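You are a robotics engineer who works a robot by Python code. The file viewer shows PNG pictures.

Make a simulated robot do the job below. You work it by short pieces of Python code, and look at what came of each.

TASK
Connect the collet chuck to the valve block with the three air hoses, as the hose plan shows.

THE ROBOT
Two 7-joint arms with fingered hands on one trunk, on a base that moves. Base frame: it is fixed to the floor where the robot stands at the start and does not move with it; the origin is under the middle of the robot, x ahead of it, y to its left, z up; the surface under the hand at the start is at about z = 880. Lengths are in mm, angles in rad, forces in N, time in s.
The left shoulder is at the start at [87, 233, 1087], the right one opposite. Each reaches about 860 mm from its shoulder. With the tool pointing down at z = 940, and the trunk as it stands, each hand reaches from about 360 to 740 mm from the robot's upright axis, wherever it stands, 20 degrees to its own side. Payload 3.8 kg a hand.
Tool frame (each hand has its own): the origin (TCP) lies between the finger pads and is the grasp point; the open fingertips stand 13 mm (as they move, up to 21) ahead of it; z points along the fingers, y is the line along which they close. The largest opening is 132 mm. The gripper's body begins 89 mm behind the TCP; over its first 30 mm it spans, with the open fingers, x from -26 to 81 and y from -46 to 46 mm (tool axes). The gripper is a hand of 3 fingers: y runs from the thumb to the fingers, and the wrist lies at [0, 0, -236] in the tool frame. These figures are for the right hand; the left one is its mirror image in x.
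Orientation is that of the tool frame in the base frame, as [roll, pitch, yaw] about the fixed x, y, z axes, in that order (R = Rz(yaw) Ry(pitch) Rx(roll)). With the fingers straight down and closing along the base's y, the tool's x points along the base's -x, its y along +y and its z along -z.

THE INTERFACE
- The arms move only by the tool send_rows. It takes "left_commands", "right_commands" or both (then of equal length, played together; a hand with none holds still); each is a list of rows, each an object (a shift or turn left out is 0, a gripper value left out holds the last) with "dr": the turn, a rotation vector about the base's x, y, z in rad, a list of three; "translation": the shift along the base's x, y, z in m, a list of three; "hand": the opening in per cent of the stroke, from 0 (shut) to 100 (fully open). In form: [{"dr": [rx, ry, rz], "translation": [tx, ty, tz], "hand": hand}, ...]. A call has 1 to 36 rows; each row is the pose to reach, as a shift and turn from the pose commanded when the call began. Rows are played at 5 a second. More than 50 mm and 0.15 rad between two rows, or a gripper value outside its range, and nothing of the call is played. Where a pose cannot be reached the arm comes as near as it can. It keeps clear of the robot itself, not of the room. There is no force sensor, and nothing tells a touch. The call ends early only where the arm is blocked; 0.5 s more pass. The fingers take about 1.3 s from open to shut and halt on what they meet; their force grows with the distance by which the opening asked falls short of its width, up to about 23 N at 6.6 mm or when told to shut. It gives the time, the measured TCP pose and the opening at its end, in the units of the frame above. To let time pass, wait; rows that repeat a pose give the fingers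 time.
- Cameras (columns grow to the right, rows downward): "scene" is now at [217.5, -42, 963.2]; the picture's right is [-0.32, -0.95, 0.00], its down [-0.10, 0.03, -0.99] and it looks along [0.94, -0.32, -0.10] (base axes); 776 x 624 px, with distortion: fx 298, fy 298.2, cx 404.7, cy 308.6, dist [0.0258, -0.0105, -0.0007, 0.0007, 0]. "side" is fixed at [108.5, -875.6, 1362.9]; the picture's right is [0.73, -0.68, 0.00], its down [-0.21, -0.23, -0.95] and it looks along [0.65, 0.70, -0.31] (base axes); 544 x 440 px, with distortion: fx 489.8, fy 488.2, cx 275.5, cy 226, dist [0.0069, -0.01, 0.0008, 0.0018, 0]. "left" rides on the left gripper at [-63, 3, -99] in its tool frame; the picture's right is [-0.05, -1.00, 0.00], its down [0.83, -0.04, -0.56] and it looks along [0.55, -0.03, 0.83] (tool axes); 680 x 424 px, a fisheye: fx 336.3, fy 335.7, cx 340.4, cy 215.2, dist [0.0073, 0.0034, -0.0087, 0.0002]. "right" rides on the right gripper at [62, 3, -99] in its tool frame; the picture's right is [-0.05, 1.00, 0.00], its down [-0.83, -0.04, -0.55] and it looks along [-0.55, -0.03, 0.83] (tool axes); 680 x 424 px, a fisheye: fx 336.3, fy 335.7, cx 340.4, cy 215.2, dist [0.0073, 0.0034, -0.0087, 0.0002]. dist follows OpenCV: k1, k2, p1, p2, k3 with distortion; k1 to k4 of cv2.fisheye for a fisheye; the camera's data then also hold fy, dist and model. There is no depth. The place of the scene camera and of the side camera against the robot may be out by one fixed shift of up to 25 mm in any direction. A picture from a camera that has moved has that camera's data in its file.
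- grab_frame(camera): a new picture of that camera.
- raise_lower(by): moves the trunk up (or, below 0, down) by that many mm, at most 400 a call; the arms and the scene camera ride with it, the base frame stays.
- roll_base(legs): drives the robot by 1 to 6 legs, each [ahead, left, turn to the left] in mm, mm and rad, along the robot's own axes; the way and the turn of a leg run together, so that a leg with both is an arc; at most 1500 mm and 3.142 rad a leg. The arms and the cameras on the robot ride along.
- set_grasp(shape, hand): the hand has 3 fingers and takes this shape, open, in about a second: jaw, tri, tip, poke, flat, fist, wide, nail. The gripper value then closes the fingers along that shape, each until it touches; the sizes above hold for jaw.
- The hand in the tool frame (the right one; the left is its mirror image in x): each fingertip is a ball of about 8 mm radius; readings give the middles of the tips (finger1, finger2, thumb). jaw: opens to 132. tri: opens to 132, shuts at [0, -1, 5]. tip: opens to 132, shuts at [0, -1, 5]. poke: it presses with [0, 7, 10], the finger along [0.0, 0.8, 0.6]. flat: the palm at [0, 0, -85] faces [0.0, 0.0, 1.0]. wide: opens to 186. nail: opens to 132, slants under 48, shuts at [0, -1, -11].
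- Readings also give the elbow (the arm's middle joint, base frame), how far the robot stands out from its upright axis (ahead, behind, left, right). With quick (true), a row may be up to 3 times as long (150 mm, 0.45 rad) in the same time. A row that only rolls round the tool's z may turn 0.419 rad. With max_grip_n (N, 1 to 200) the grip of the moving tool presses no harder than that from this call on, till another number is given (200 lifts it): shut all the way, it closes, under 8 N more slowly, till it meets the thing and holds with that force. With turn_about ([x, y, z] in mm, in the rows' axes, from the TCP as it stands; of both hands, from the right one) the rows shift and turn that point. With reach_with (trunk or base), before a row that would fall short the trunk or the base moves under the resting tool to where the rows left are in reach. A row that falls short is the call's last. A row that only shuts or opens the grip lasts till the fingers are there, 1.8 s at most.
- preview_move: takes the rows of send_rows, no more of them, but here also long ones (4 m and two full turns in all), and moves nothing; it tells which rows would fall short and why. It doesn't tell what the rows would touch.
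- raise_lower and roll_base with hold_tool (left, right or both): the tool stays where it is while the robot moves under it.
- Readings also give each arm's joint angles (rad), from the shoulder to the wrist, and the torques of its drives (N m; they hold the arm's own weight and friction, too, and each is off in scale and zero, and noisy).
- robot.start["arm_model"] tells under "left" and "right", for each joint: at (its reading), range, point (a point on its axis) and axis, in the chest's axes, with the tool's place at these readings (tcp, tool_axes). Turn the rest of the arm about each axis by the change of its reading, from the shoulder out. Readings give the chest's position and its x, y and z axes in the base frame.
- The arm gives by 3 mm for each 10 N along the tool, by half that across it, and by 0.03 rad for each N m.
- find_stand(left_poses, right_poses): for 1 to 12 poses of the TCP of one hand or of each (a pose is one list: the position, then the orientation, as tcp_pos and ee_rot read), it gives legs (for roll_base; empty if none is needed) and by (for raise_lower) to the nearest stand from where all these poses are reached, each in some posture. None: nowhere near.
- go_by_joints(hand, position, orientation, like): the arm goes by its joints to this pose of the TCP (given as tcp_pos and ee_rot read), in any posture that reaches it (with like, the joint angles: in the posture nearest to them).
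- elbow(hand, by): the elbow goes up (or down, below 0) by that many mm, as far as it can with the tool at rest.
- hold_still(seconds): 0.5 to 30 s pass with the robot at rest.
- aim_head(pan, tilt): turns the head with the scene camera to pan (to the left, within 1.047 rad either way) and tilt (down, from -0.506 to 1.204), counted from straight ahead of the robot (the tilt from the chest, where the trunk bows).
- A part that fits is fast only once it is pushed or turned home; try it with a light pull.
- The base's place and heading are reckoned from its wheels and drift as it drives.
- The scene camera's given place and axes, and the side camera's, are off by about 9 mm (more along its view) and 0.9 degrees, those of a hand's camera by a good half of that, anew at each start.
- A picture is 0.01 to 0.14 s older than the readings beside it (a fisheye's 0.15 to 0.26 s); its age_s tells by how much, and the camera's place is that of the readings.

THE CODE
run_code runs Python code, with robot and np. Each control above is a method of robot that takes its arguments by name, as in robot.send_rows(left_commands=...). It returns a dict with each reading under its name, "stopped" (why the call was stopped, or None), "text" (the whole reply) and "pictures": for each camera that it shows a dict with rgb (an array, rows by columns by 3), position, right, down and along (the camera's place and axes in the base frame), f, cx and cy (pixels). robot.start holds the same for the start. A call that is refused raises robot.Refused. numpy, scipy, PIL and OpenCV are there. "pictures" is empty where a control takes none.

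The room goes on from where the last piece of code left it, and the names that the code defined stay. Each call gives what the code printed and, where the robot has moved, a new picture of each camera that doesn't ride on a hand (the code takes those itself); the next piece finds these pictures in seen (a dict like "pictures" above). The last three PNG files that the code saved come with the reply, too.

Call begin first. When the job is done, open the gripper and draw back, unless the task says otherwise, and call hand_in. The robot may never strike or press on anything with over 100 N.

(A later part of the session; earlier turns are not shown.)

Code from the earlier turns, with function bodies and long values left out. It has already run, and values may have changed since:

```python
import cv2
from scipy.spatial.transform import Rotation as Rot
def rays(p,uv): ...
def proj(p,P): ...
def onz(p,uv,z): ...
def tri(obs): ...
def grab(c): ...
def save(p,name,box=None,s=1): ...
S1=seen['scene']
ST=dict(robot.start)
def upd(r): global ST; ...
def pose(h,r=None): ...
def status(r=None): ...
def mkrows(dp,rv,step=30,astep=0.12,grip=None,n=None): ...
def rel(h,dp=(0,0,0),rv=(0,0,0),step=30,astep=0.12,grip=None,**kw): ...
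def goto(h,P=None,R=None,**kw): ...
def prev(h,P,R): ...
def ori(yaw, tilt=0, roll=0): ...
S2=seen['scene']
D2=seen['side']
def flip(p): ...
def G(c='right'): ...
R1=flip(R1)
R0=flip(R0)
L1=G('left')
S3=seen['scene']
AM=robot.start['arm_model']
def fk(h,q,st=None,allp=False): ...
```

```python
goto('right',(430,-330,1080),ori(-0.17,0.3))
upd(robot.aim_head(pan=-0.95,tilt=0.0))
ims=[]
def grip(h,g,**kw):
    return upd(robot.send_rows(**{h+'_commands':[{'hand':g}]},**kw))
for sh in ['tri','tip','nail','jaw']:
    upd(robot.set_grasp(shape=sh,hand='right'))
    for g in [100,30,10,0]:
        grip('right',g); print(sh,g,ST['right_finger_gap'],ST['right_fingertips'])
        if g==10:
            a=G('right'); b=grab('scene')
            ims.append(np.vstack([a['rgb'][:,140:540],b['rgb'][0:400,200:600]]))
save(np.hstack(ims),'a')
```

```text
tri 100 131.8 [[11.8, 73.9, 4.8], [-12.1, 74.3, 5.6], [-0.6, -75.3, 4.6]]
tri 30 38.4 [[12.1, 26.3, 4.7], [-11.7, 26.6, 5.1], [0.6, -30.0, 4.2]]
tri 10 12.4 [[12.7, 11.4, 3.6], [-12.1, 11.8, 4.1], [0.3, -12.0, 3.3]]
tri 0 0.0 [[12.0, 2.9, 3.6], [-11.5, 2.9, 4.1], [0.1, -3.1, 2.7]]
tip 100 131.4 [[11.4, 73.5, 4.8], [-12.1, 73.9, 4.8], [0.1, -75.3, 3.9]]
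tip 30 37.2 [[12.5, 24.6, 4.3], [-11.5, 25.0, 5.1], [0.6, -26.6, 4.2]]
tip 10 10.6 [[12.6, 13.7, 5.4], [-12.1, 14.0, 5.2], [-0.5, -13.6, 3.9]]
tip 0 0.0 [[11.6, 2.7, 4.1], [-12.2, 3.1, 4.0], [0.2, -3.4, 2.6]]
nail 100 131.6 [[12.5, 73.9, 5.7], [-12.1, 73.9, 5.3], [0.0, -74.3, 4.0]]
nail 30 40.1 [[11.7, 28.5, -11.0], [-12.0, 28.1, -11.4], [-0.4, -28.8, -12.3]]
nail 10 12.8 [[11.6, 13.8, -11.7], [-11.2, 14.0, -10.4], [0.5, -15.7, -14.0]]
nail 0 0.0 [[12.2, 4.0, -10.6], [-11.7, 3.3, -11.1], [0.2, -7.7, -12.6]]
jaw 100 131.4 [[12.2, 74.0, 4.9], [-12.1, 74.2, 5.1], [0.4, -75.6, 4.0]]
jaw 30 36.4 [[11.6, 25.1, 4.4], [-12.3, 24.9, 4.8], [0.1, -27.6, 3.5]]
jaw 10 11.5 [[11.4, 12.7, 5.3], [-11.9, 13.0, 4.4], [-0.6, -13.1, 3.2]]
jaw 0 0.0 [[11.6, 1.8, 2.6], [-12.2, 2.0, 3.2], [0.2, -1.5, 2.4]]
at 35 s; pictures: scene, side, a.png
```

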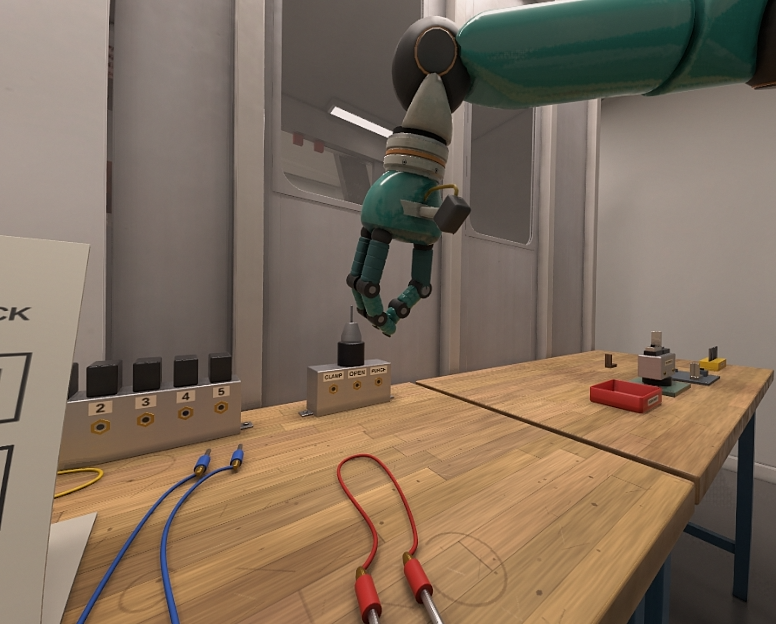

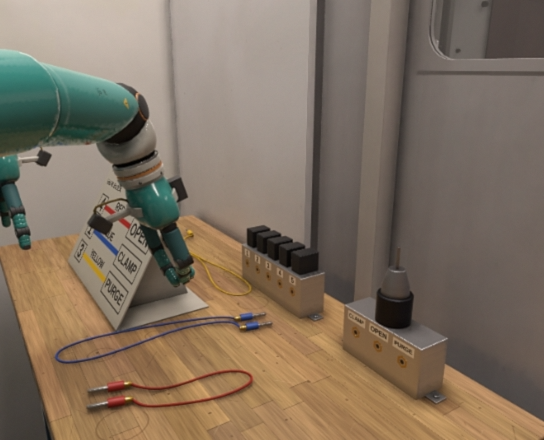

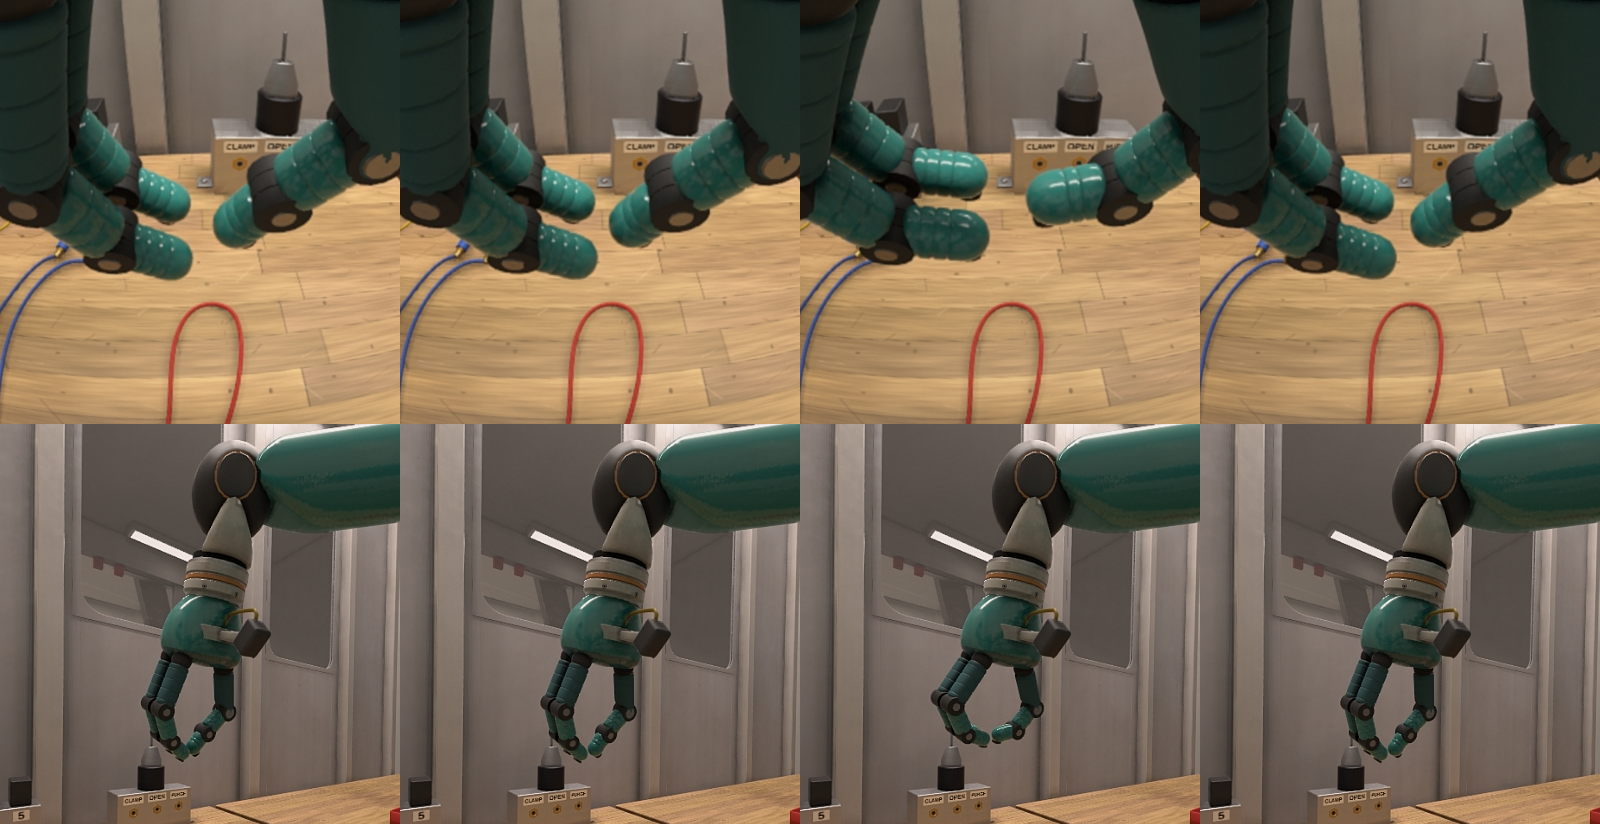

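```python
import time
from scipy.optimize import least_squares
def rodr(a,t):
    K=np.array([[0,-a[2],a[1]],[a[2],0,-a[0]],[-a[1],a[0],0]]); return np.eye(3)+np.sin(t)*K+(1-np.cos(t))*K@K
AMn={h:dict(axis=np.array(AM[h]['axis'])/np.linalg.norm(AM[h]['axis'],axis=1)[:,None],point=np.array(AM[h]['point']),at=np.array(AM[h]['at']),rng=np.array(AM[h]['range']),tcp=np.array(AM[h]['tcp']),ta=Rot.from_matrix(np.array(AM[h]['tool_axes']).T).as_matrix()) for h in AM}
def fkc(h,q):
    m=AMn[h]; R=np.eye(3); t=np.zeros(3); pts=[]; ax=[]
    for i in range(7):
        a=m['axis'][i]; p=m['point'][i]
        pts.append(R@p+t); ax.append(R@a)
        Ri=rodr(a,q[i]-m['at'][i]); t=R@(p-Ri@p)+t; R=R@Ri
    return R@m['tcp']+t,R@m['ta'],np.array(pts),np.array(ax)
def ik(h,P,R,q0,chest=None,iters=80,center=0.05):
    c,C=chest if chest is not None else (np.array(ST['chest position']),np.array(ST['chest axes']).T)
    Pc=C.T@(np.array(P)-c); Rc=C.T@R.as_matrix(); q=np.array(q0,float); rng=AMn[h]['rng']; mid=rng.mean(1); half=(rng[:,1]-rng[:,0])/2
    for it in range(iters):
        p,Rt,pts,ax=fkc(h,q)
        e=np.r_[(Pc-p)/300,cv2.Rodrigues(Rc@Rt.T)[0].ravel()]
        J=np.vstack([np.cross(ax,p-pts).T/300,ax.T])
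        Ji=J.T@np.linalg.inv(J@J.T+1e-3*np.eye(6))
        u=(q-mid)/half
        dq=Ji@e+(center*(np.eye(7)-Ji@J)@(-4*u**7/half) if it<iters-8 else 0)
        dq*=min(1,0.4/max(1e-9,np.abs(dq).max()))
        q=np.clip(q+dq,rng[:,0],rng[:,1])
    p,Rt,pts,ax=fkc(h,q)
    err=np.linalg.norm(Pc-p)+300*np.linalg.norm(cv2.Rodrigues(Rc@Rt.T)[0])
    return q,err,np.min(np.minimum(q-rng[:,0],rng[:,1]-q)),pts@C.T+c
def iks(h,P,R,chest=None,n=14,show=True):
    rng=AMn[h]['rng']; rs=np.random.RandomState(0); out=[]
    for i in range(n):
        q0=ST[h+'_joint angles'] if i==0 else rs.uniform(rng[:,0],rng[:,1])
        q,e,m,pts=ik(h,P,R,q0,chest)
        if e<2 and not any(np.abs(q-o[0]).max()<0.4 for o in out): out.append((q,m,pts[3]))
    out.sort(key=lambda o:-o[1])
    if show:
        for o in out: print('   ',o[0].round(2),'m %.2f'%o[1],'elb',o[2].round())
        if not out: print('    none')
    return out
def chest_at(x,y,th,bow=0.16):
    f=(bow-0.16)/(0.467-0.16); c=np.array([-10+52*f,0,1178-103*f]); Rz=Rot.from_euler('z',th).as_matrix()
    return Rz@c+[x,y,0],Rz@Rot.from_euler('y',bow).as_matrix()
t0=time.time()
for base in [(1,3,0),(130,-20,-0.17),(120,-110,-0.17),(100,-110,0.05)]:
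    ch=chest_at(*base,0.25); print('BASE',base)
    for n,P,R in [('red pick',(336,-279,893),ori(2.73)),('blue pick',(640,-211,893),ori(-0.39)),('p1',(742,-58,940),ori(-0.17,0,0.5)),('p3',(727,-150,940),ori(-0.17,0,0.3)),('purge',(655,-525,940),ori(-0.17,0,0.3))]:
        print(' ',n); iks('right',P,R,ch,n=8)
print(time.time()-t0)
```

```text
BASE (1, 3, 0)
  red pick
    [ 0.99  1.48 -0.76  2.35 -1.62  1.53 -0.05] m 0.17 elb [ 178. -532. 1143.]
    [ 1.92  1.58 -1.87  2.36 -1.56  1.15 -0.04] m 0.15 elb [ 191. -510. 1251.]
  blue pick
    [ 1.88  0.71 -1.87  0.84 -1.07  1.29  2.38] m 0.62 elb [ 364. -305. 1198.]
    [ 1.61  0.69 -1.14  0.84  1.46 -1.57 -0.71] m 0.44 elb [ 361. -320. 1133.]
    [ 1.79 -0.08  1.62  0.84 -1.33 -1.62 -1.57] m 0.32 elb [ 354. -125. 1121.]
    [ 1.77 -0.08  1.57  0.84  1.86  1.64  1.58] m 0.32 elb [ 353. -127. 1116.]
  p1
    none
  p3
    none
  purge
    none
BASE (130, -20, -0.17)
  red pick
    none
  blue pick
    [ 1.66  0.77 -1.31  1.44  1.56 -1.5  -0.32] m 0.51 elb [ 423. -416. 1151.]
    [ 2.08  0.74 -1.98  1.44 -1.11  1.08  2.72] m 0.29 elb [ 426. -376. 1258.]
  p1
    [ 1.66  0.38 -0.97  0.83  1.64 -1.35 -0.85] m 0.65 elb [ 457. -305. 1121.]
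    [ 2.03  0.43 -1.96  0.83 -0.47  1.    2.04] m 0.60 elb [ 457. -287. 1219.]
    [ 1.99 -0.33  1.85  0.83  2.13  1.62  1.47] m 0.07 elb [ 429. -115. 1150.]
    [ 1.82 -0.34  1.42  0.84 -0.67 -1.74 -1.56] m 0.06 elb [ 429. -124. 1114.]
  p3
    [ 2.03  0.58 -1.91  0.96 -0.74  1.12  2.13] m 0.66 elb [ 447. -332. 1234.]
    [ 1.69  0.56 -1.12  0.96  1.67 -1.45 -0.84] m 0.56 elb [ 449. -354. 1145.]
    [ 1.99 -0.3   1.82  0.96  1.94  1.69  1.34] m 0.10 elb [ 432. -122. 1155.]
    [ 1.97 -0.31  1.76  0.96 -1.16 -1.71 -1.79] m 0.09 elb [ 432. -123. 1149.]
  purge
    [ 1.79  1.09 -1.86  0.68 -0.75  1.44  1.42] m 0.57 elb [ 366. -488. 1203.]
    [ 1.46  1.03 -0.85  0.68  1.62 -1.7  -1.61] m 0.31 elb [ 362. -496. 1141.]
    [ 1.8   0.46  1.89  0.68 -1.38 -1.78 -2.32] m 0.23 elb [ 443. -371. 1166.]
BASE (120, -110, -0.17)
  red pick
    none
  blue pick
    [ 2.13  0.5  -2.01  1.29 -0.99  1.07  2.77] m 0.23 elb [ 437. -389. 1258.]
  p1
    [ 1.98  0.08 -1.91  0.36 -0.48  1.16  2.06] m 0.33 elb [ 444. -276. 1172.]
    [ 1.82  0.06 -0.97  0.36  1.65 -1.31 -0.97] m 0.32 elb [ 445. -280. 1146.]
    [ 1.85 -0.24  1.13  0.36 -0.4  -1.5  -1.24] m 0.16 elb [ 432. -237. 1137.]
  p3
    [ 2.04  0.33 -1.9   0.73 -0.71  1.16  2.19] m 0.67 elb [ 449. -346. 1215.]
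    [ 1.78  0.31 -1.12  0.73  1.63 -1.43 -0.81] m 0.57 elb [ 453. -361. 1150.]
    [ 1.8  -0.33  1.21  0.73 -0.69 -1.76 -1.43] m 0.07 elb [ 420. -216. 1116.]
    [ 1.93 -0.35  1.58  0.73  2.15  1.67  1.63] m 0.05 elb [ 418. -204. 1140.]
  purge
    [ 1.88  1.12 -1.86  1.03 -0.81  1.27  1.69] m 0.71 elb [ 351. -577. 1227.]
    [ 1.44  1.05 -0.91  1.03  1.71 -1.6  -1.29] m 0.40 elb [ 346. -591. 1136.]
    [ 1.94  0.19  1.99  1.03 -1.48 -1.72 -2.37] m 0.29 elb [ 452. -364. 1182.]
BASE (100, -110, 0.05)
  red pick
    none
  blue pick
    [ 1.64  0.83 -1.29  1.48  1.56 -1.5  -0.13] m 0.51 elb [ 466. -453. 1151.]
    [ 2.11  0.78 -2.06  1.48 -1.07  1.04  2.89] m 0.12 elb [ 461. -406. 1269.]
  p1
    [ 1.6   0.45 -0.88  0.86  1.52 -1.34 -0.7 ] m 0.67 elb [ 482. -343. 1112.]
    [ 2.01  0.51 -1.97  0.87 -0.52  0.92  2.2 ] m 0.59 elb [ 480. -327. 1221.]
    [ 1.96 -0.28  1.83  0.87  2.15  1.57  1.59] m 0.13 elb [ 424. -154. 1148.]
    [ 1.8  -0.28  1.43  0.87 -0.69 -1.68 -1.45] m 0.12 elb [ 426. -162. 1113.]
  p3
    [ 2.02  0.68 -1.92  1.04 -0.8   1.05  2.32] m 0.65 elb [ 474. -379. 1240.]
    [ 1.64  0.65 -1.06  1.04  1.6  -1.44 -0.65] m 0.57 elb [ 479. -401. 1138.]
    [ 1.99 -0.27  1.83  1.04  1.93  1.65  1.44] m 0.13 elb [ 424. -152. 1156.]
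    [ 1.97 -0.28  1.8   1.04 -1.19 -1.67 -1.7 ] m 0.13 elb [ 424. -153. 1153.]
  purge
    [ 1.82  1.45 -1.84  1.21 -0.87  1.24  1.75] m 0.73 elb [ 352. -595. 1233.]
    [ 1.13  1.33 -0.65  1.2   1.72 -1.61 -1.23] m 0.40 elb [ 347. -609. 1130.]
    [ 1.94  0.38  2.05  1.21 -1.58 -1.68 -2.5 ] m 0.33 elb [ 483. -343. 1200.]
    [-1.07  2.54  0.72  0.97 -0.4   1.19  1.51] m 0.03 elb [ 362. -543. 1255.]
    [-1.15  2.5   0.9   0.97  2.6  -1.22 -1.57] m 0.01 elb [ 358. -553. 1244.]
5.107791423797607
at 35 s; pictures: none, as the robot has not moved
```

```python
grip('right',30)
goto('right',(370,-380,1080),ori(0,0))
P=(380,-380,1080); R=ori(1.2)
o=iks('right',P,R)
q,e,m,pts=ik('right',P,R,[1.92,1.58,-1.87,2.36,-1.56,1.15,1.2]); print(q,e,m)
try:
    r=upd(robot.go_by_joints(hand='right',position=list(P),orientation=list(R.as_euler('xyz')),like=list(q)))
except robot.Refused as ex: print(ex)
status()
```

```text
[ 2.11  1.73 -1.78  1.96 -1.21  1.54  0.97] m 0.46 elb [ 118. -525. 1314.]
    [-0.55  2.19  0.81  1.82  2.08 -1.44 -2.27] m 0.38 elb [ 108. -501. 1342.]
    [-0.42  2.23  0.64  1.83 -1.01  1.39  0.85] m 0.34 elb [ 106. -493. 1355.]
    [ 2.25 -0.07  1.95  1.96  1.21  1.54 -1.02] m 0.33 elb [ 299.  -92. 1316.]
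    [ 1.47  1.7  -1.03  1.95  1.89 -1.68 -2.12] m 0.33 elb [ 128. -535. 1274.]
    [ 2.15 -0.1   1.82  1.96 -1.86 -1.65  2.08] m 0.30 elb [ 310.  -91. 1284.]
    [ 1.35  1.68 -0.89  1.95 -1.27  1.72  1.03] m 0.29 elb [ 131. -537. 1265.]
[ 2.007  1.729 -1.66   1.962 -1.215  1.564  0.978] 4.263256414560601e-14 0.4432864797962961
left [303.6, 10.7, 1087.0] [-3.14, 0.003, -3.14] gap 131.9 jaw q [1.824, 0.686, -1.031, 2.042, -1.267, 1.74, 0.227] elb [341.8, 300.2, 1261.6]
right [379.3, -380.6, 1080.1] [3.141, -0.004, -1.94] gap 38.8 jaw q [1.916, 1.726, -1.557, 1.958, -1.222, 1.585, 0.983] elb [121.2, -527.1, 1304.5]
t 45.1 base [1.2, 2.7, -0.001] trunk [-475.0, 7.0] out [447.0, 280.0, 365.0, 604.0] chest [-10.6, -0.6, 1179.2] [0.9877, 0.0, -0.1566]
at 45 s; pictures: scene, side
```

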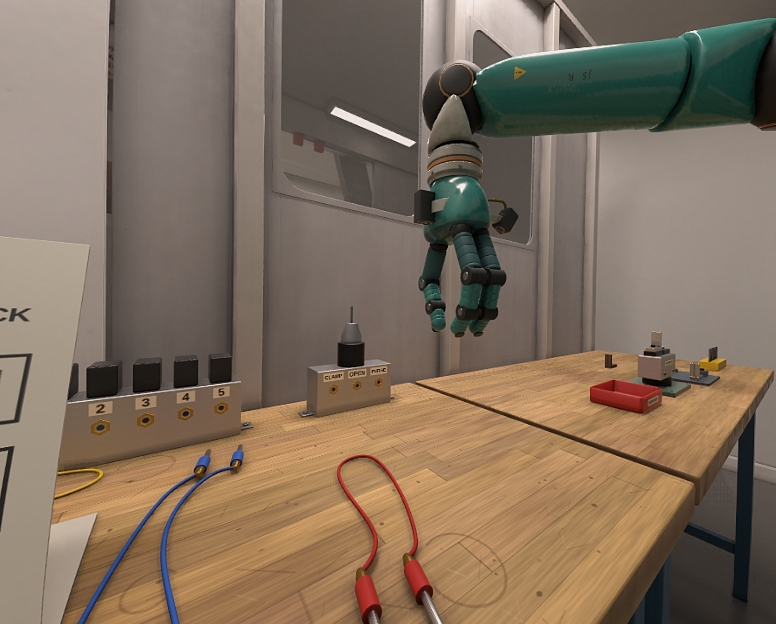

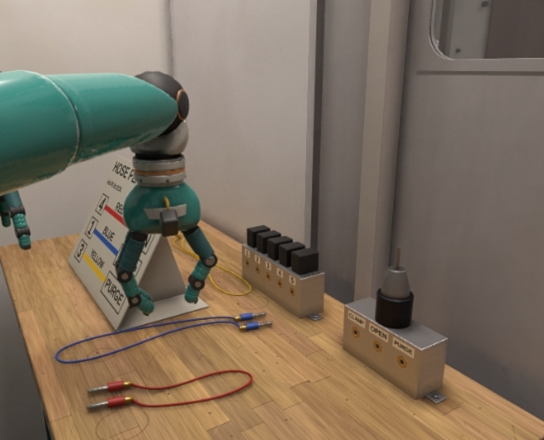

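```python
def look(c='right',wait=0.5):
    upd(robot.hold_still(seconds=wait)); return G(c)
grip('right',100)
CAL=[]
for P,R in [((390,-330,1000),ori(1.2)),((390,-300,980),ori(0.5)),((380,-280,960),ori(-0.2)),((400,-300,1000),ori(-0.2,-0.35)),((400,-330,980),ori(0.7,0,0.3)),((400,-330,980),ori(1.5,0.3,0)),((400,-310,990),ori(2.1,0,-0.25)),((420,-300,1000),ori(2.73,0,0)),((390,-290,950),ori(2.73,0,0)),((350,-270,935),ori(2.73,0,0))]:
    goto('right',P,R,astep=0.14); CAL.append(look())
status()
save(np.vstack([np.hstack([CAL[i]['rgb'] for i in (0,2)]),np.hstack([CAL[i]['rgb'] for i in (4,6)])]),'a')
save(CAL[-1],'b',(170,120,510,424),3)
```

```text
goto err 3.6249137920783743 0.003677484169211578
goto err 3.5860842154082238 0.005044714185494389
goto err 3.014962686336289 0.00787455429966166
left [303.3, 10.2, 1088.8] [-3.14, 0.003, -3.14] gap 131.9 jaw q [1.82, 0.686, -1.033, 2.042, -1.269, 1.738, 0.223] elb [340.3, 302.3, 1264.2]
right [349.9, -270.0, 937.1] [-3.142, -0.002, -0.415] gap 130.8 jaw q [1.588, 1.484, -1.524, 2.248, -1.52, 1.279, -0.066] elb [193.0, -510.1, 1258.0]
t 65.0 base [1.2, 2.7, -0.001] trunk [-475.0, 7.0] out [433.0, 280.0, 365.0, 584.0] chest [-11.6, -0.4, 1178.0] [0.9881, 0.0, -0.154]
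at 65 s; pictures: scene, side, a.png, b.png
```

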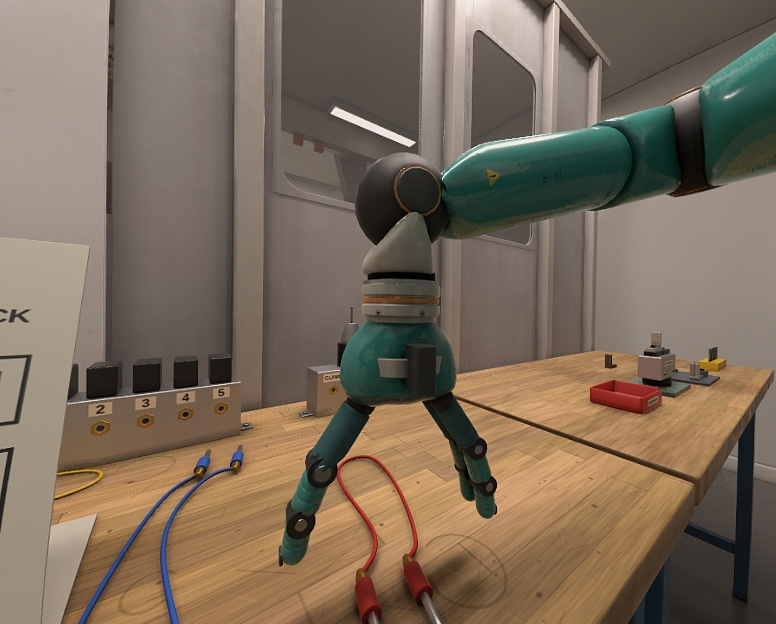

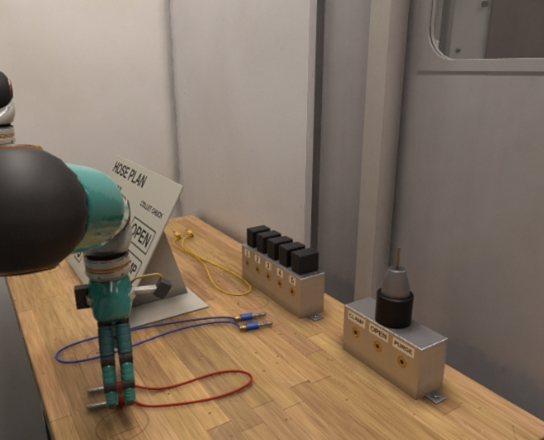

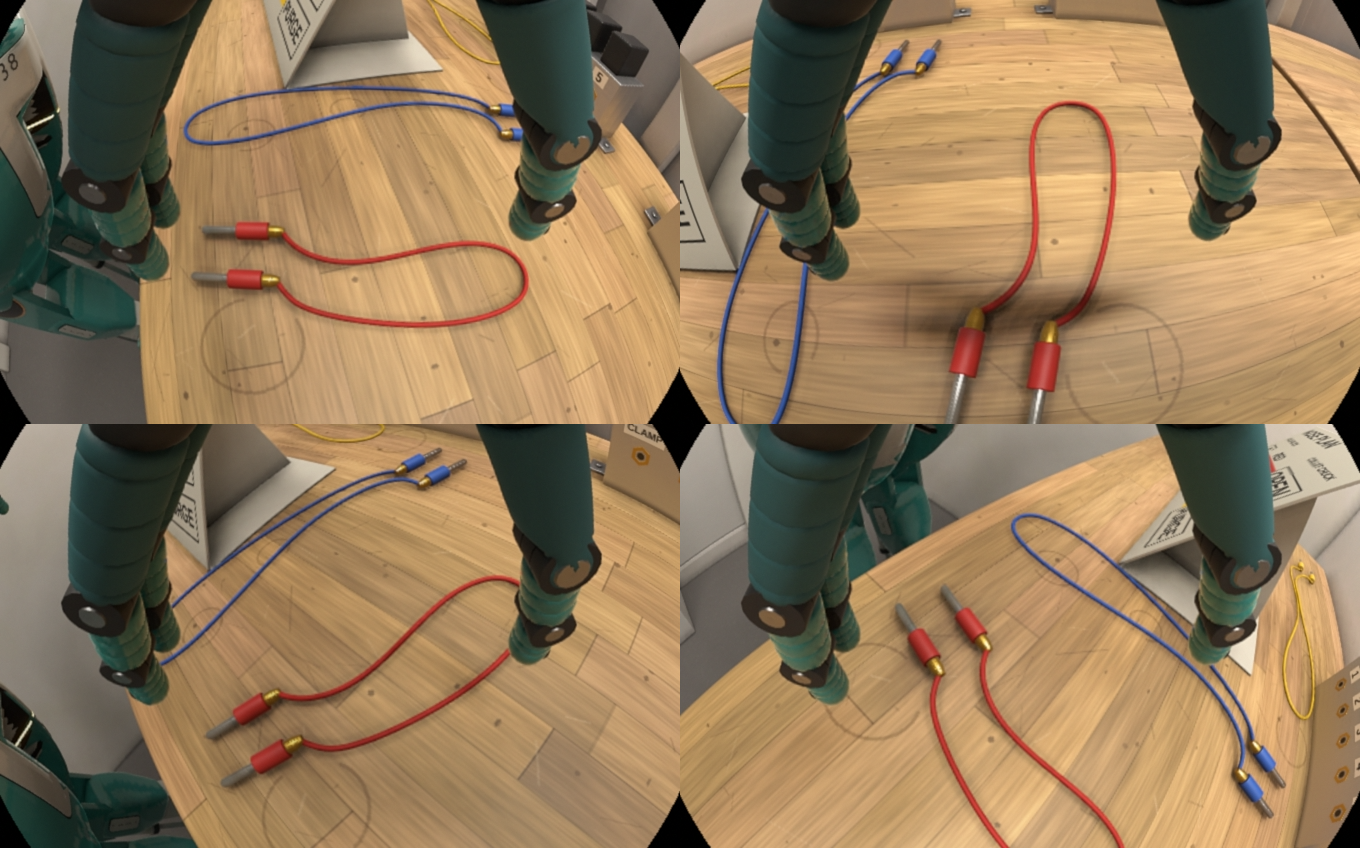

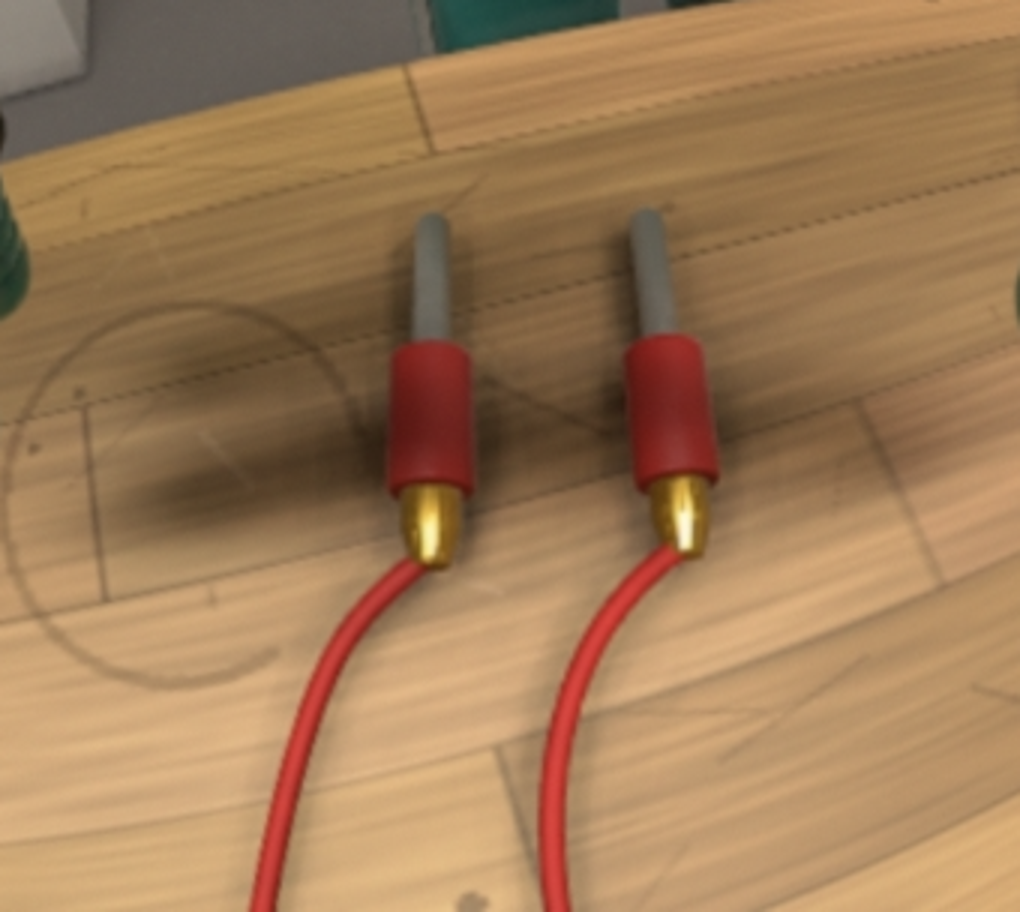

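```python
def projf(p,P):
    P=np.array(P,float).reshape(-1,3)
    if p.get('model')=='fisheye': return proj(p,P)
    M=np.array([p['right'],p['down'],p['along']]); c=(P-p['position'])@M.T
    z=np.where(c[:,2]>1e-3,c[:,2],1e-3); x=c[:,0]/z; y=c[:,1]/z; k=p['dist']; r2=x*x+y*y
    s=1+k[0]*r2+k[1]*r2*r2
    u=np.c_[x*s+2*k[2]*x*y+k[3]*(r2+2*x*x),y*s+k[2]*(r2+2*y*y)+2*k[3]*x*y]*[p['f'],p['fy']]+[p['cx'],p['cy']]
    u[r2>4]=-1000
    return u
def rect(p,O,U,V,nu,nv,res):
    # image of plane: O + i*res*U (columns) + j*res*V (rows)
    i,j=np.meshgrid(np.arange(nu),np.arange(nv))
    P=np.array(O,float)+res*(i.reshape(-1,1)*np.array(U,float)+j.reshape(-1,1)*np.array(V,float))
    uv=projf(p,P).astype(np.float32).reshape(nv,nu,2)
    return cv2.remap(p['rgb'],uv[...,0],uv[...,1],cv2.INTER_CUBIC)
def wood(im):
    h=cv2.cvtColor(im,cv2.COLOR_RGB2HSV)
    return ((h[...,0]>=9)&(h[...,0]<=22)&(h[...,1]>60)&(h[...,1]<175)&(h[...,2]>60))
def hp(im):
    g=np.log(im.astype(np.float32).mean(2)+5); return cv2.GaussianBlur(g,(0,0),1.0)-cv2.GaussianBlur(g,(0,0),5)
def tracks(pics,O,nu,nv,res=0.7,W=16,S=16,nf=150):
    U=np.array([1.,0,0]);V=np.array([0,1.,0]); O=np.array(O,float)
    ims=[rect(p,O,U,V,nu,nv,res) for p in pics]
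    ms=[cv2.erode(cv2.morphologyEx(wood(i).astype(np.uint8),cv2.MORPH_CLOSE,np.ones((3,3))),np.ones((2*W+7,2*W+7))) for i in ims]
    hs=[hp(i) for i in ims]; T=[]; used=np.ones((nv,nu),np.uint8)
    for a in range(len(pics)):
        m=ms[a]*used; m[:W+S+2]=0;m[-W-S-2:]=0;m[:,:W+S+2]=0;m[:,-W-S-2:]=0
        f=cv2.goodFeaturesToTrack(hs[a],nf//4,0.05,18,mask=m,blockSize=9)
        if f is None: continue
        for x,y in f.reshape(-1,2).astype(int):
            t=hs[a][y-W:y+W+1,x-W:x+W+1]; obs=[(a,projf(pics[a],O+res*(x*U+y*V))[0])]
            for b in range(len(pics)):
                if b==a or not ms[b][y,x]: continue
                c=cv2.matchTemplate(hs[b][y-W-S:y+W+S+1,x-W-S:x+W+S+1],t,cv2.TM_CCOEFF_NORMED)
                j,i=np.unravel_index(c.argmax(),c.shape)
                if c[j,i]<0.72 or min(i,j)<1 or max(i,j)>=2*S: continue
                c2=c.copy(); c2[max(0,j-4):j+5,max(0,i-4):i+5]=-1
                if c2.max()>c[j,i]-0.08: continue
                di=0.5*(c[j,i-1]-c[j,i+1])/(c[j,i-1]-2*c[j,i]+c[j,i+1]); dj=0.5*(c[j-1,i]-c[j+1,i])/(c[j-1,i]-2*c[j,i]+c[j+1,i])
                obs.append((b,projf(pics[b],O+res*((x+i-S+di)*U+(y+j-S+dj)*V))[0]))
            if len(obs)>=3: T.append((O+res*(x*U+y*V),obs)); cv2.circle(used,(int(x),int(y)),14,0,-1)
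    return T
def corr(p,x):
    # x: shift (mm) and turn (rad) in the camera's own axes
    q=dict(p); M=np.array([p['right'],p['down'],p['along']]).T
    U_,_,Vt=np.linalg.svd(M); M=U_@Vt
    q['position']=p['position']+M@x[:3]; M=M@cv2.Rodrigues(np.array(x[3:6],float))[0]
    q['right'],q['down'],q['along']=M.T
    return q
T=tracks(CAL,(230,-540,880),600,640)
print(len(T),np.bincount([b for t in T for b,_ in t[1]]))
def ba(pics,T):
    n=len(pics)
    idx=[[k for k,t in enumerate(T) for b,_ in t[1] if b==a] for a in range(n)]
    uv=[np.array([u for t in T for b,u in t[1] if b==a]).reshape(-1,2) for a in range(n)]
    def res(x):
        pts=np.c_[x[7+6*n:].reshape(-1,2),np.full(len(T),x[6])]; o=[]
        for a in range(n):
            if len(idx[a]): o.append((projf(corr(pics[a],x[:6]+x[7+6*a:13+6*a]),pts[idx[a]])-uv[a]).ravel()/0.5)
        o.append((x[7:7+6*n].reshape(n,6)/[0.4,0.4,0.4,0.002,0.002,0.002]).ravel()); o.append(x[:6]/[5,5,5,.01,.01,.01])
        return np.concatenate(o)
    x0=np.r_[np.zeros(6),880,np.zeros(6*n),np.array([t[0][:2] for t in T]).ravel()]
    s=least_squares(res,x0,loss='soft_l1',x_scale='jac',max_nfev=30)
    cov=np.linalg.inv(s.jac.T@s.jac)
    print('he',s.x[:3],s.x[3:6]*1000,'z',s.x[6],'sd',np.sqrt(np.diag(cov))[:7],'med',np.median(np.abs(s.fun)))
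    print(s.x[7:7+6*n].reshape(n,6)*[1,1,1,1000,1000,1000])
    return s.x
xb=ba(CAL,T)
```

```text
109 [82 46 70 89 66 60 46 62 48 34]
he [-1.9   -1.174  1.962] [  2.274  -6.738 -10.028] z 880.3767496590588 sd [0.324 0.758 1.479 0.001 0.002 0.003 1.374] med 0.14742114163038877
[[-0.394  0.029 -0.487  0.637  0.129  0.505]
 [ 0.343 -1.09  -0.005  0.065  0.459  0.984]
 [-0.359  0.475 -0.433 -2.059 -0.401  1.457]
 [ 0.232 -0.761 -0.453 -2.715  0.691 -0.071]
 [ 0.374  0.434  0.612 -0.001 -2.512 -0.696]
 [-0.099 -0.968  0.346  1.314 -0.296 -1.095]
 [-0.006  0.273  0.013  0.066 -0.322 -1.445]
 [-0.014  0.286  1.299 -0.027  1.13  -0.708]
 [ 0.122 -0.153 -0.125  2.056  0.77   0.574]
 [-0.229  0.158  0.047 -0.107 -0.615  0.144]]
at 65 s; pictures: none, as the robot has not moved
```

```python
HE=xb[:6].copy()
def C(p): return corr(p,HE)
def ortho(p,c,yaw,z,half=(50,50),res=0.125,grid=10):
    # up in picture = yaw direction; returns image with grid
    f=np.array([np.cos(yaw),np.sin(yaw),0]); rgt=np.array([np.sin(yaw),-np.cos(yaw),0])
    O=np.array([c[0],c[1],z])-half[0]*rgt+half[1]*f
    im=rect(p,O,rgt,-f,int(2*half[0]/res),int(2*half[1]/res),res).copy()
    if grid:
        for k in np.arange(-200,201,grid):
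            i=int(round((k+half[0])/res)); j=int(round((half[1]-k)/res))
            if 0<=i<im.shape[1]: im[::6,i]=255; cv2.putText(im,str(k),(i+2,12),0,0.4,(255,255,255),1)
            if 0<=j<im.shape[0]: im[j,::6]=255; cv2.putText(im,str(k),(2,j-2),0,0.4,(255,255,255),1)
    return im
def redmask(im):
    a=im.astype(float); return (a[...,0]>1.9*a[...,1])&(a[...,0]>1.7*a[...,2])&(a[...,0]>60)
def bluemask(im):
    a=im.astype(float); return (a[...,2]>1.4*a[...,0])&(a[...,2]>1.25*a[...,1])&(a[...,2]>50)
save(np.hstack([ortho(C(CAL[i]),(343,-262),2.73,887,(35,45)) for i in (0,3,9)]),'a')
```

```text
at 65 s; pictures: a.png
```

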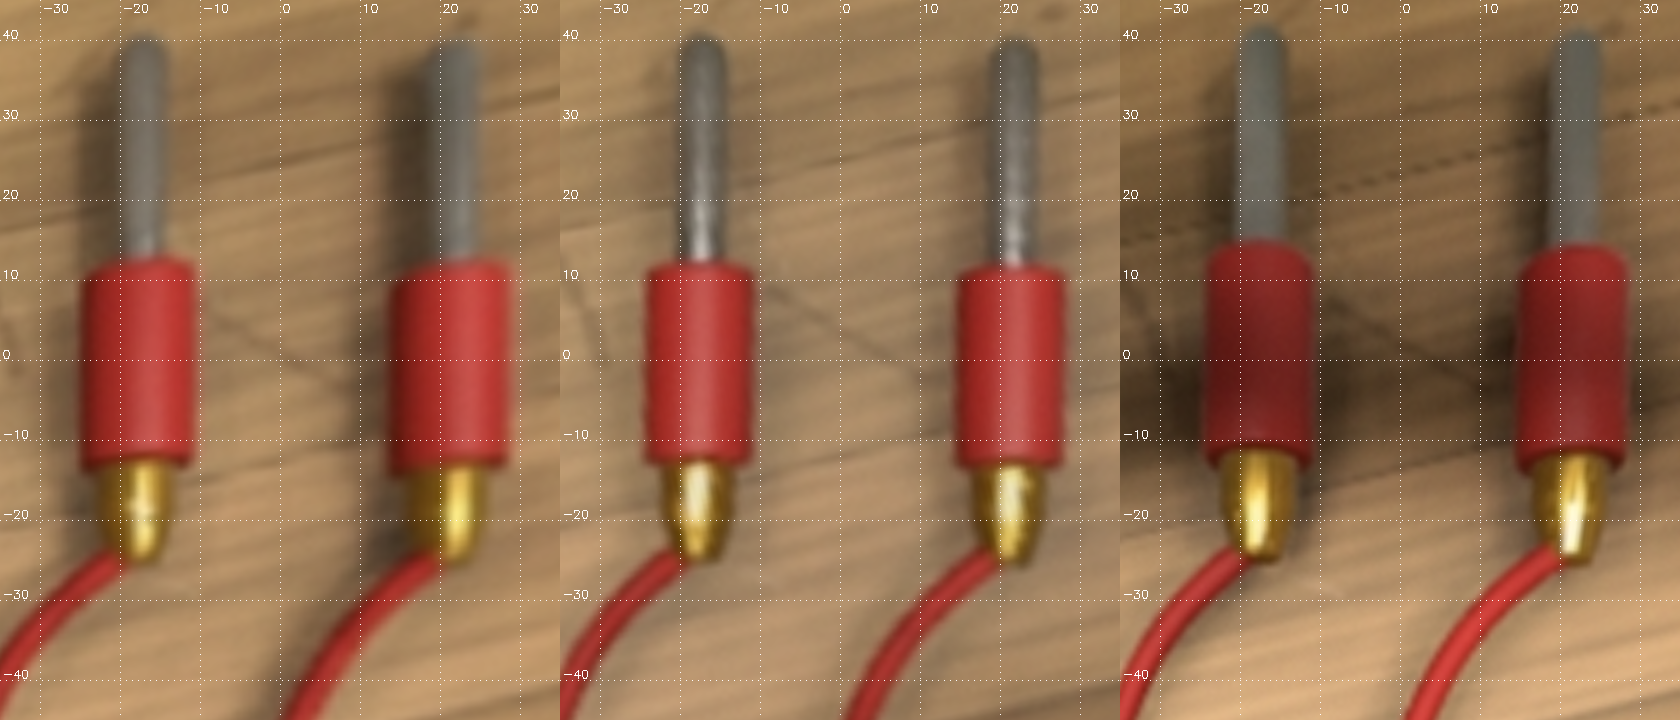

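```python
def loc(c,yaw,lat,along,z):
    f=np.array([np.cos(yaw),np.sin(yaw),0]); rgt=np.array([np.sin(yaw),-np.cos(yaw),0])
    return np.array([c[0],c[1],z])+lat*rgt+along*f
def fine(h,P,R,tol=0.6,n=3,**kw):
    goto(h,P,R,**kw)
    for i in range(n):
        p,Rc=pose(h)
        if np.linalg.norm(p-P)<tol and (R*Rc.inv()).magnitude()<0.005: break
        goto(h,P,R)
    return pose(h)[0]-P
PA=loc((343,-262),2.73,-17.7,-8.3,894); YA=2.725
grip('right',17)
print(fine('right',PA+[0,0,22],ori(YA)))
a=look(); print(ST['right_fingertips'],ST['right_finger_gap'])
print(fine('right',PA+[0,0,5],ori(YA),step=8))
upd(robot.aim_head(pan=-1.04,tilt=0.6))
b=look(); print(ST['right_fingertips'],ST['right_tcp_pos'])
save(np.hstack([a['rgb'][100:424,170:510],b['rgb'][100:424,170:510]]),'a',s=2.4)
```

```text
[ 1.474 -0.658 -0.4  ]
[[11.4, 18.7, 5.4], [-12.1, 18.8, 5.2], [0.2, -20.4, 4.4]] 22.0
goto err 4.542838574259032 0.012259745806050224
[-0.126 -0.658  0.8  ]
[[11.4, 18.7, 5.4], [-12.1, 18.8, 5.2], [0.2, -20.4, 4.4]] [343.7, -282.2, 899.9]
at 75 s; pictures: scene, side, a.png
```

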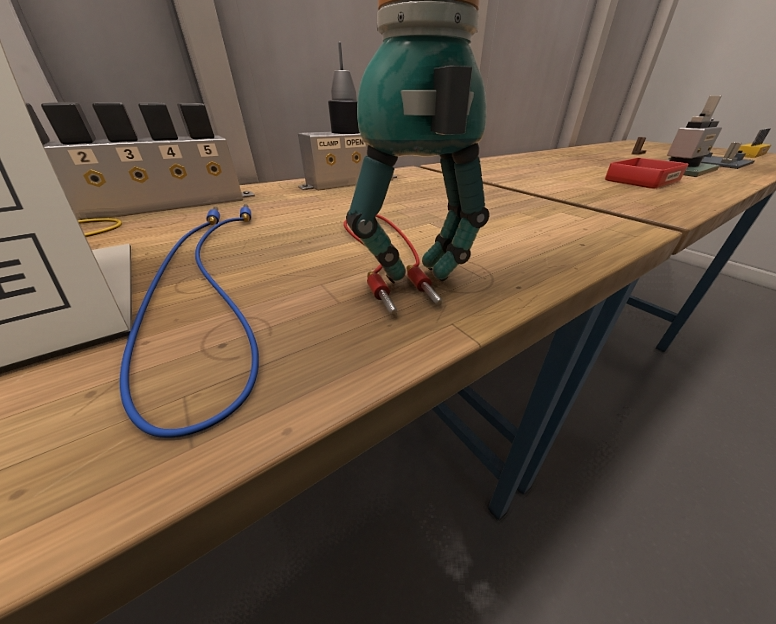

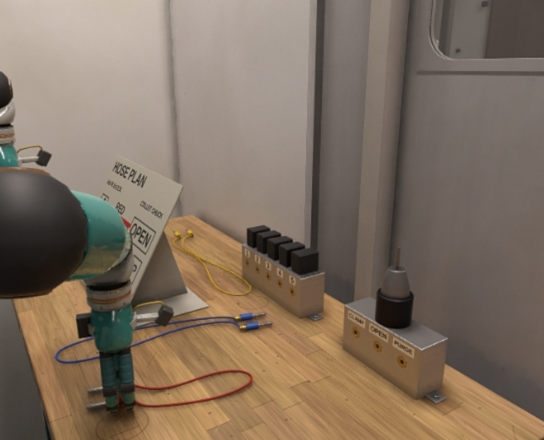

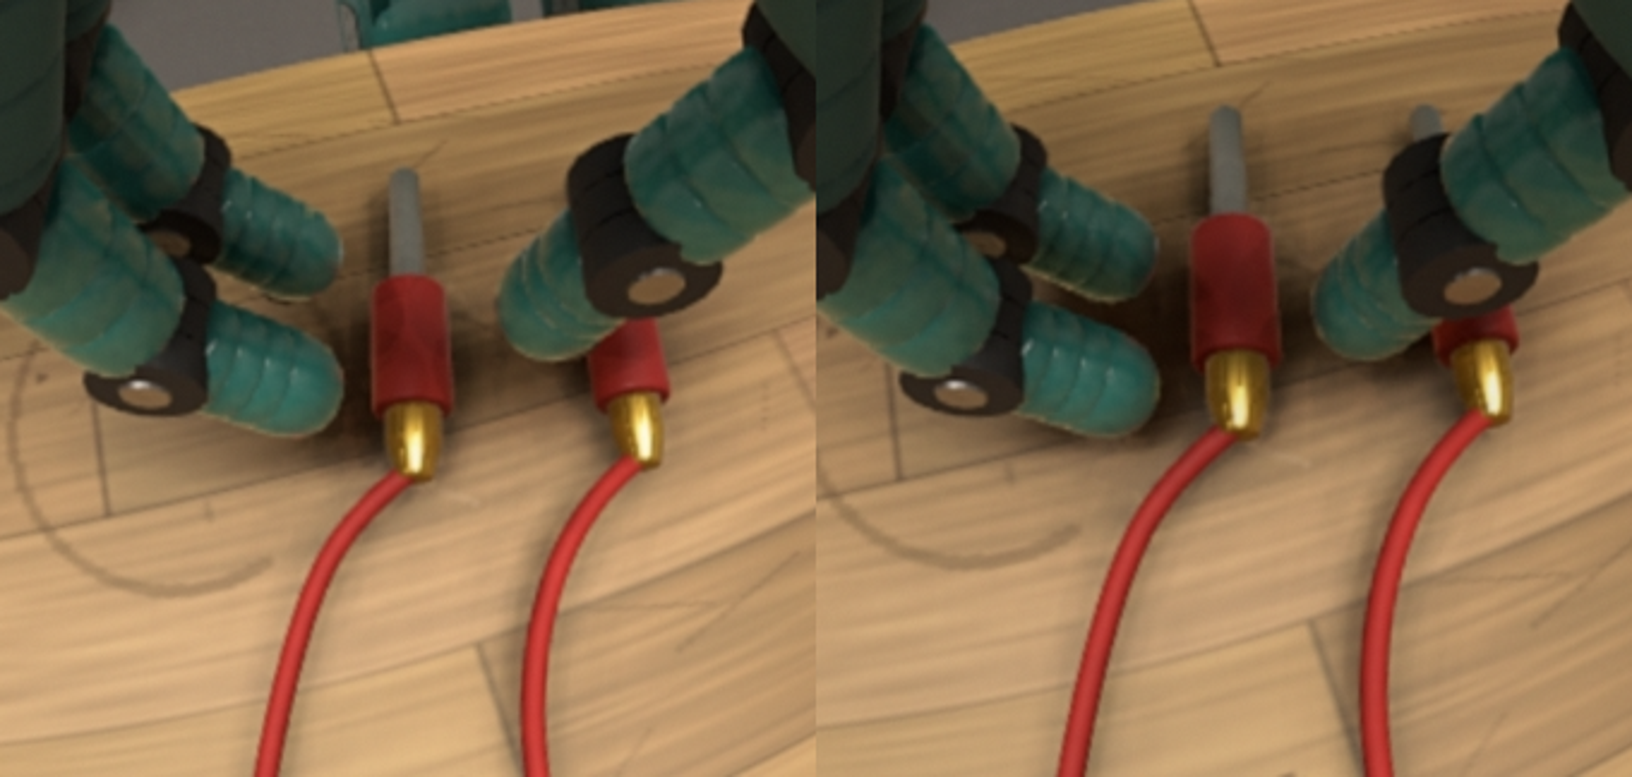

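```python
def log(h='right',tag=''):
    print(tag,ST['time_s'],ST[h+'_tcp_pos'],ST[h+'_ee_rot'],'gap',ST[h+'_finger_gap'],ST[h+'_fingertips'],'ch',ST['chest position'],'tq',ST[h+'_joint torques'])
def wait(s=0.5): return upd(robot.hold_still(seconds=s))
log()
for i in range(3):
    rel('right',(0,0,-1.9)); log(); wait(); log(tag='  w')
a=G()
grip('right',0,max_grip_n=12); log(); wait(); log()
b=G()
save(np.hstack([a['rgb'][100:424,170:510],b['rgb'][100:424,170:510]]),'a',s=2.4)
```

```text
74.7 [343.7, -282.2, 899.9] [3.14, 0.0, -0.414] gap 22.0 [[11.4, 18.7, 5.4], [-12.1, 18.8, 5.2], [0.2, -20.4, 4.4]] ch [-11.6, -0.4, 1178.0] tq [7.06, 4.1, 5.54, -0.19, 0.02, -0.03, 0.0]
 75.4 [342.1, -282.7, 897.2] [3.14, 0.0, -0.414] gap 22.0 [[11.4, 18.7, 5.4], [-12.1, 18.8, 5.2], [0.2, -20.4, 4.4]] ch [-11.7, -0.4, 1178.0] tq [6.91, 3.53, 5.46, -0.42, 0.15, 0.02, -0.05]
  w 75.9 [342.2, -282.9, 897.2] [3.134, 0.004, -0.416] gap 22.0 [[11.4, 18.7, 5.4], [-12.1, 18.8, 5.2], [0.2, -20.4, 4.4]] ch [-11.6, -0.4, 1178.0] tq [7.49, 3.57, 5.29, -0.2, 0.04, 0.03, 0.0]
 76.3 [344.3, -282.2, 895.9] [3.132, 0.004, -0.416] gap 22.0 [[11.4, 18.7, 5.4], [-12.1, 18.8, 5.2], [0.2, -20.4, 4.4]] ch [-11.5, -0.4, 1177.9] tq [6.87, 3.6, 5.33, -0.04, -0.02, -0.05, 0.01]
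  w 76.8 [344.1, -282.1, 895.9] [3.132, 0.004, -0.416] gap 22.0 [[11.4, 18.7, 5.4], [-12.1, 18.8, 5.2], [0.2, -20.4, 4.4]] ch [-11.6, -0.4, 1178.0] tq [7.11, 4.07, 5.28, 0.19, 0.05, 0.01, -0.03]
 77.4 [343.6, -281.6, 893.4] [3.134, 0.002, -0.416] gap 22.2 [[11.4, 18.7, 5.4], [-12.1, 18.8, 5.2], [0.2, -20.4, 4.4]] ch [-11.8, -0.3, 1178.0] tq [6.45, 4.15, 4.82, 0.09, -0.15, -0.12, -0.02]
  w 77.9 [343.5, -281.6, 893.4] [3.134, 0.002, -0.416] gap 22.2 [[11.4, 18.7, 5.4], [-12.1, 18.8, 5.2], [0.2, -20.4, 4.4]] ch [-11.8, -0.3, 1178.0] tq [6.32, 4.16, 4.7, -0.03, 0.03, -0.02, -0.03]
 78.6 [343.6, -281.5, 893.9] [3.134, 0.002, -0.416] gap 8.3 [[12.1, 12.9, 5.6], [-11.9, 13.3, 6.3], [-0.1, -13.5, 4.0]] ch [-11.8, -0.3, 1178.0] tq [6.62, 4.02, 4.57, -0.06, 0.16, 0.05, -0.02]
 79.1 [343.7, -281.6, 893.3] [3.134, 0.004, -0.416] gap 8.6 [[11.6, 11.4, 5.2], [-11.6, 11.9, 5.6], [-0.3, -13.2, 3.4]] ch [-11.6, -0.2, 1177.9] tq [6.19, 3.32, 4.91, 0.08, -0.05, 0.04, 0.01]
at 79 s; pictures: scene, side, a.png
```

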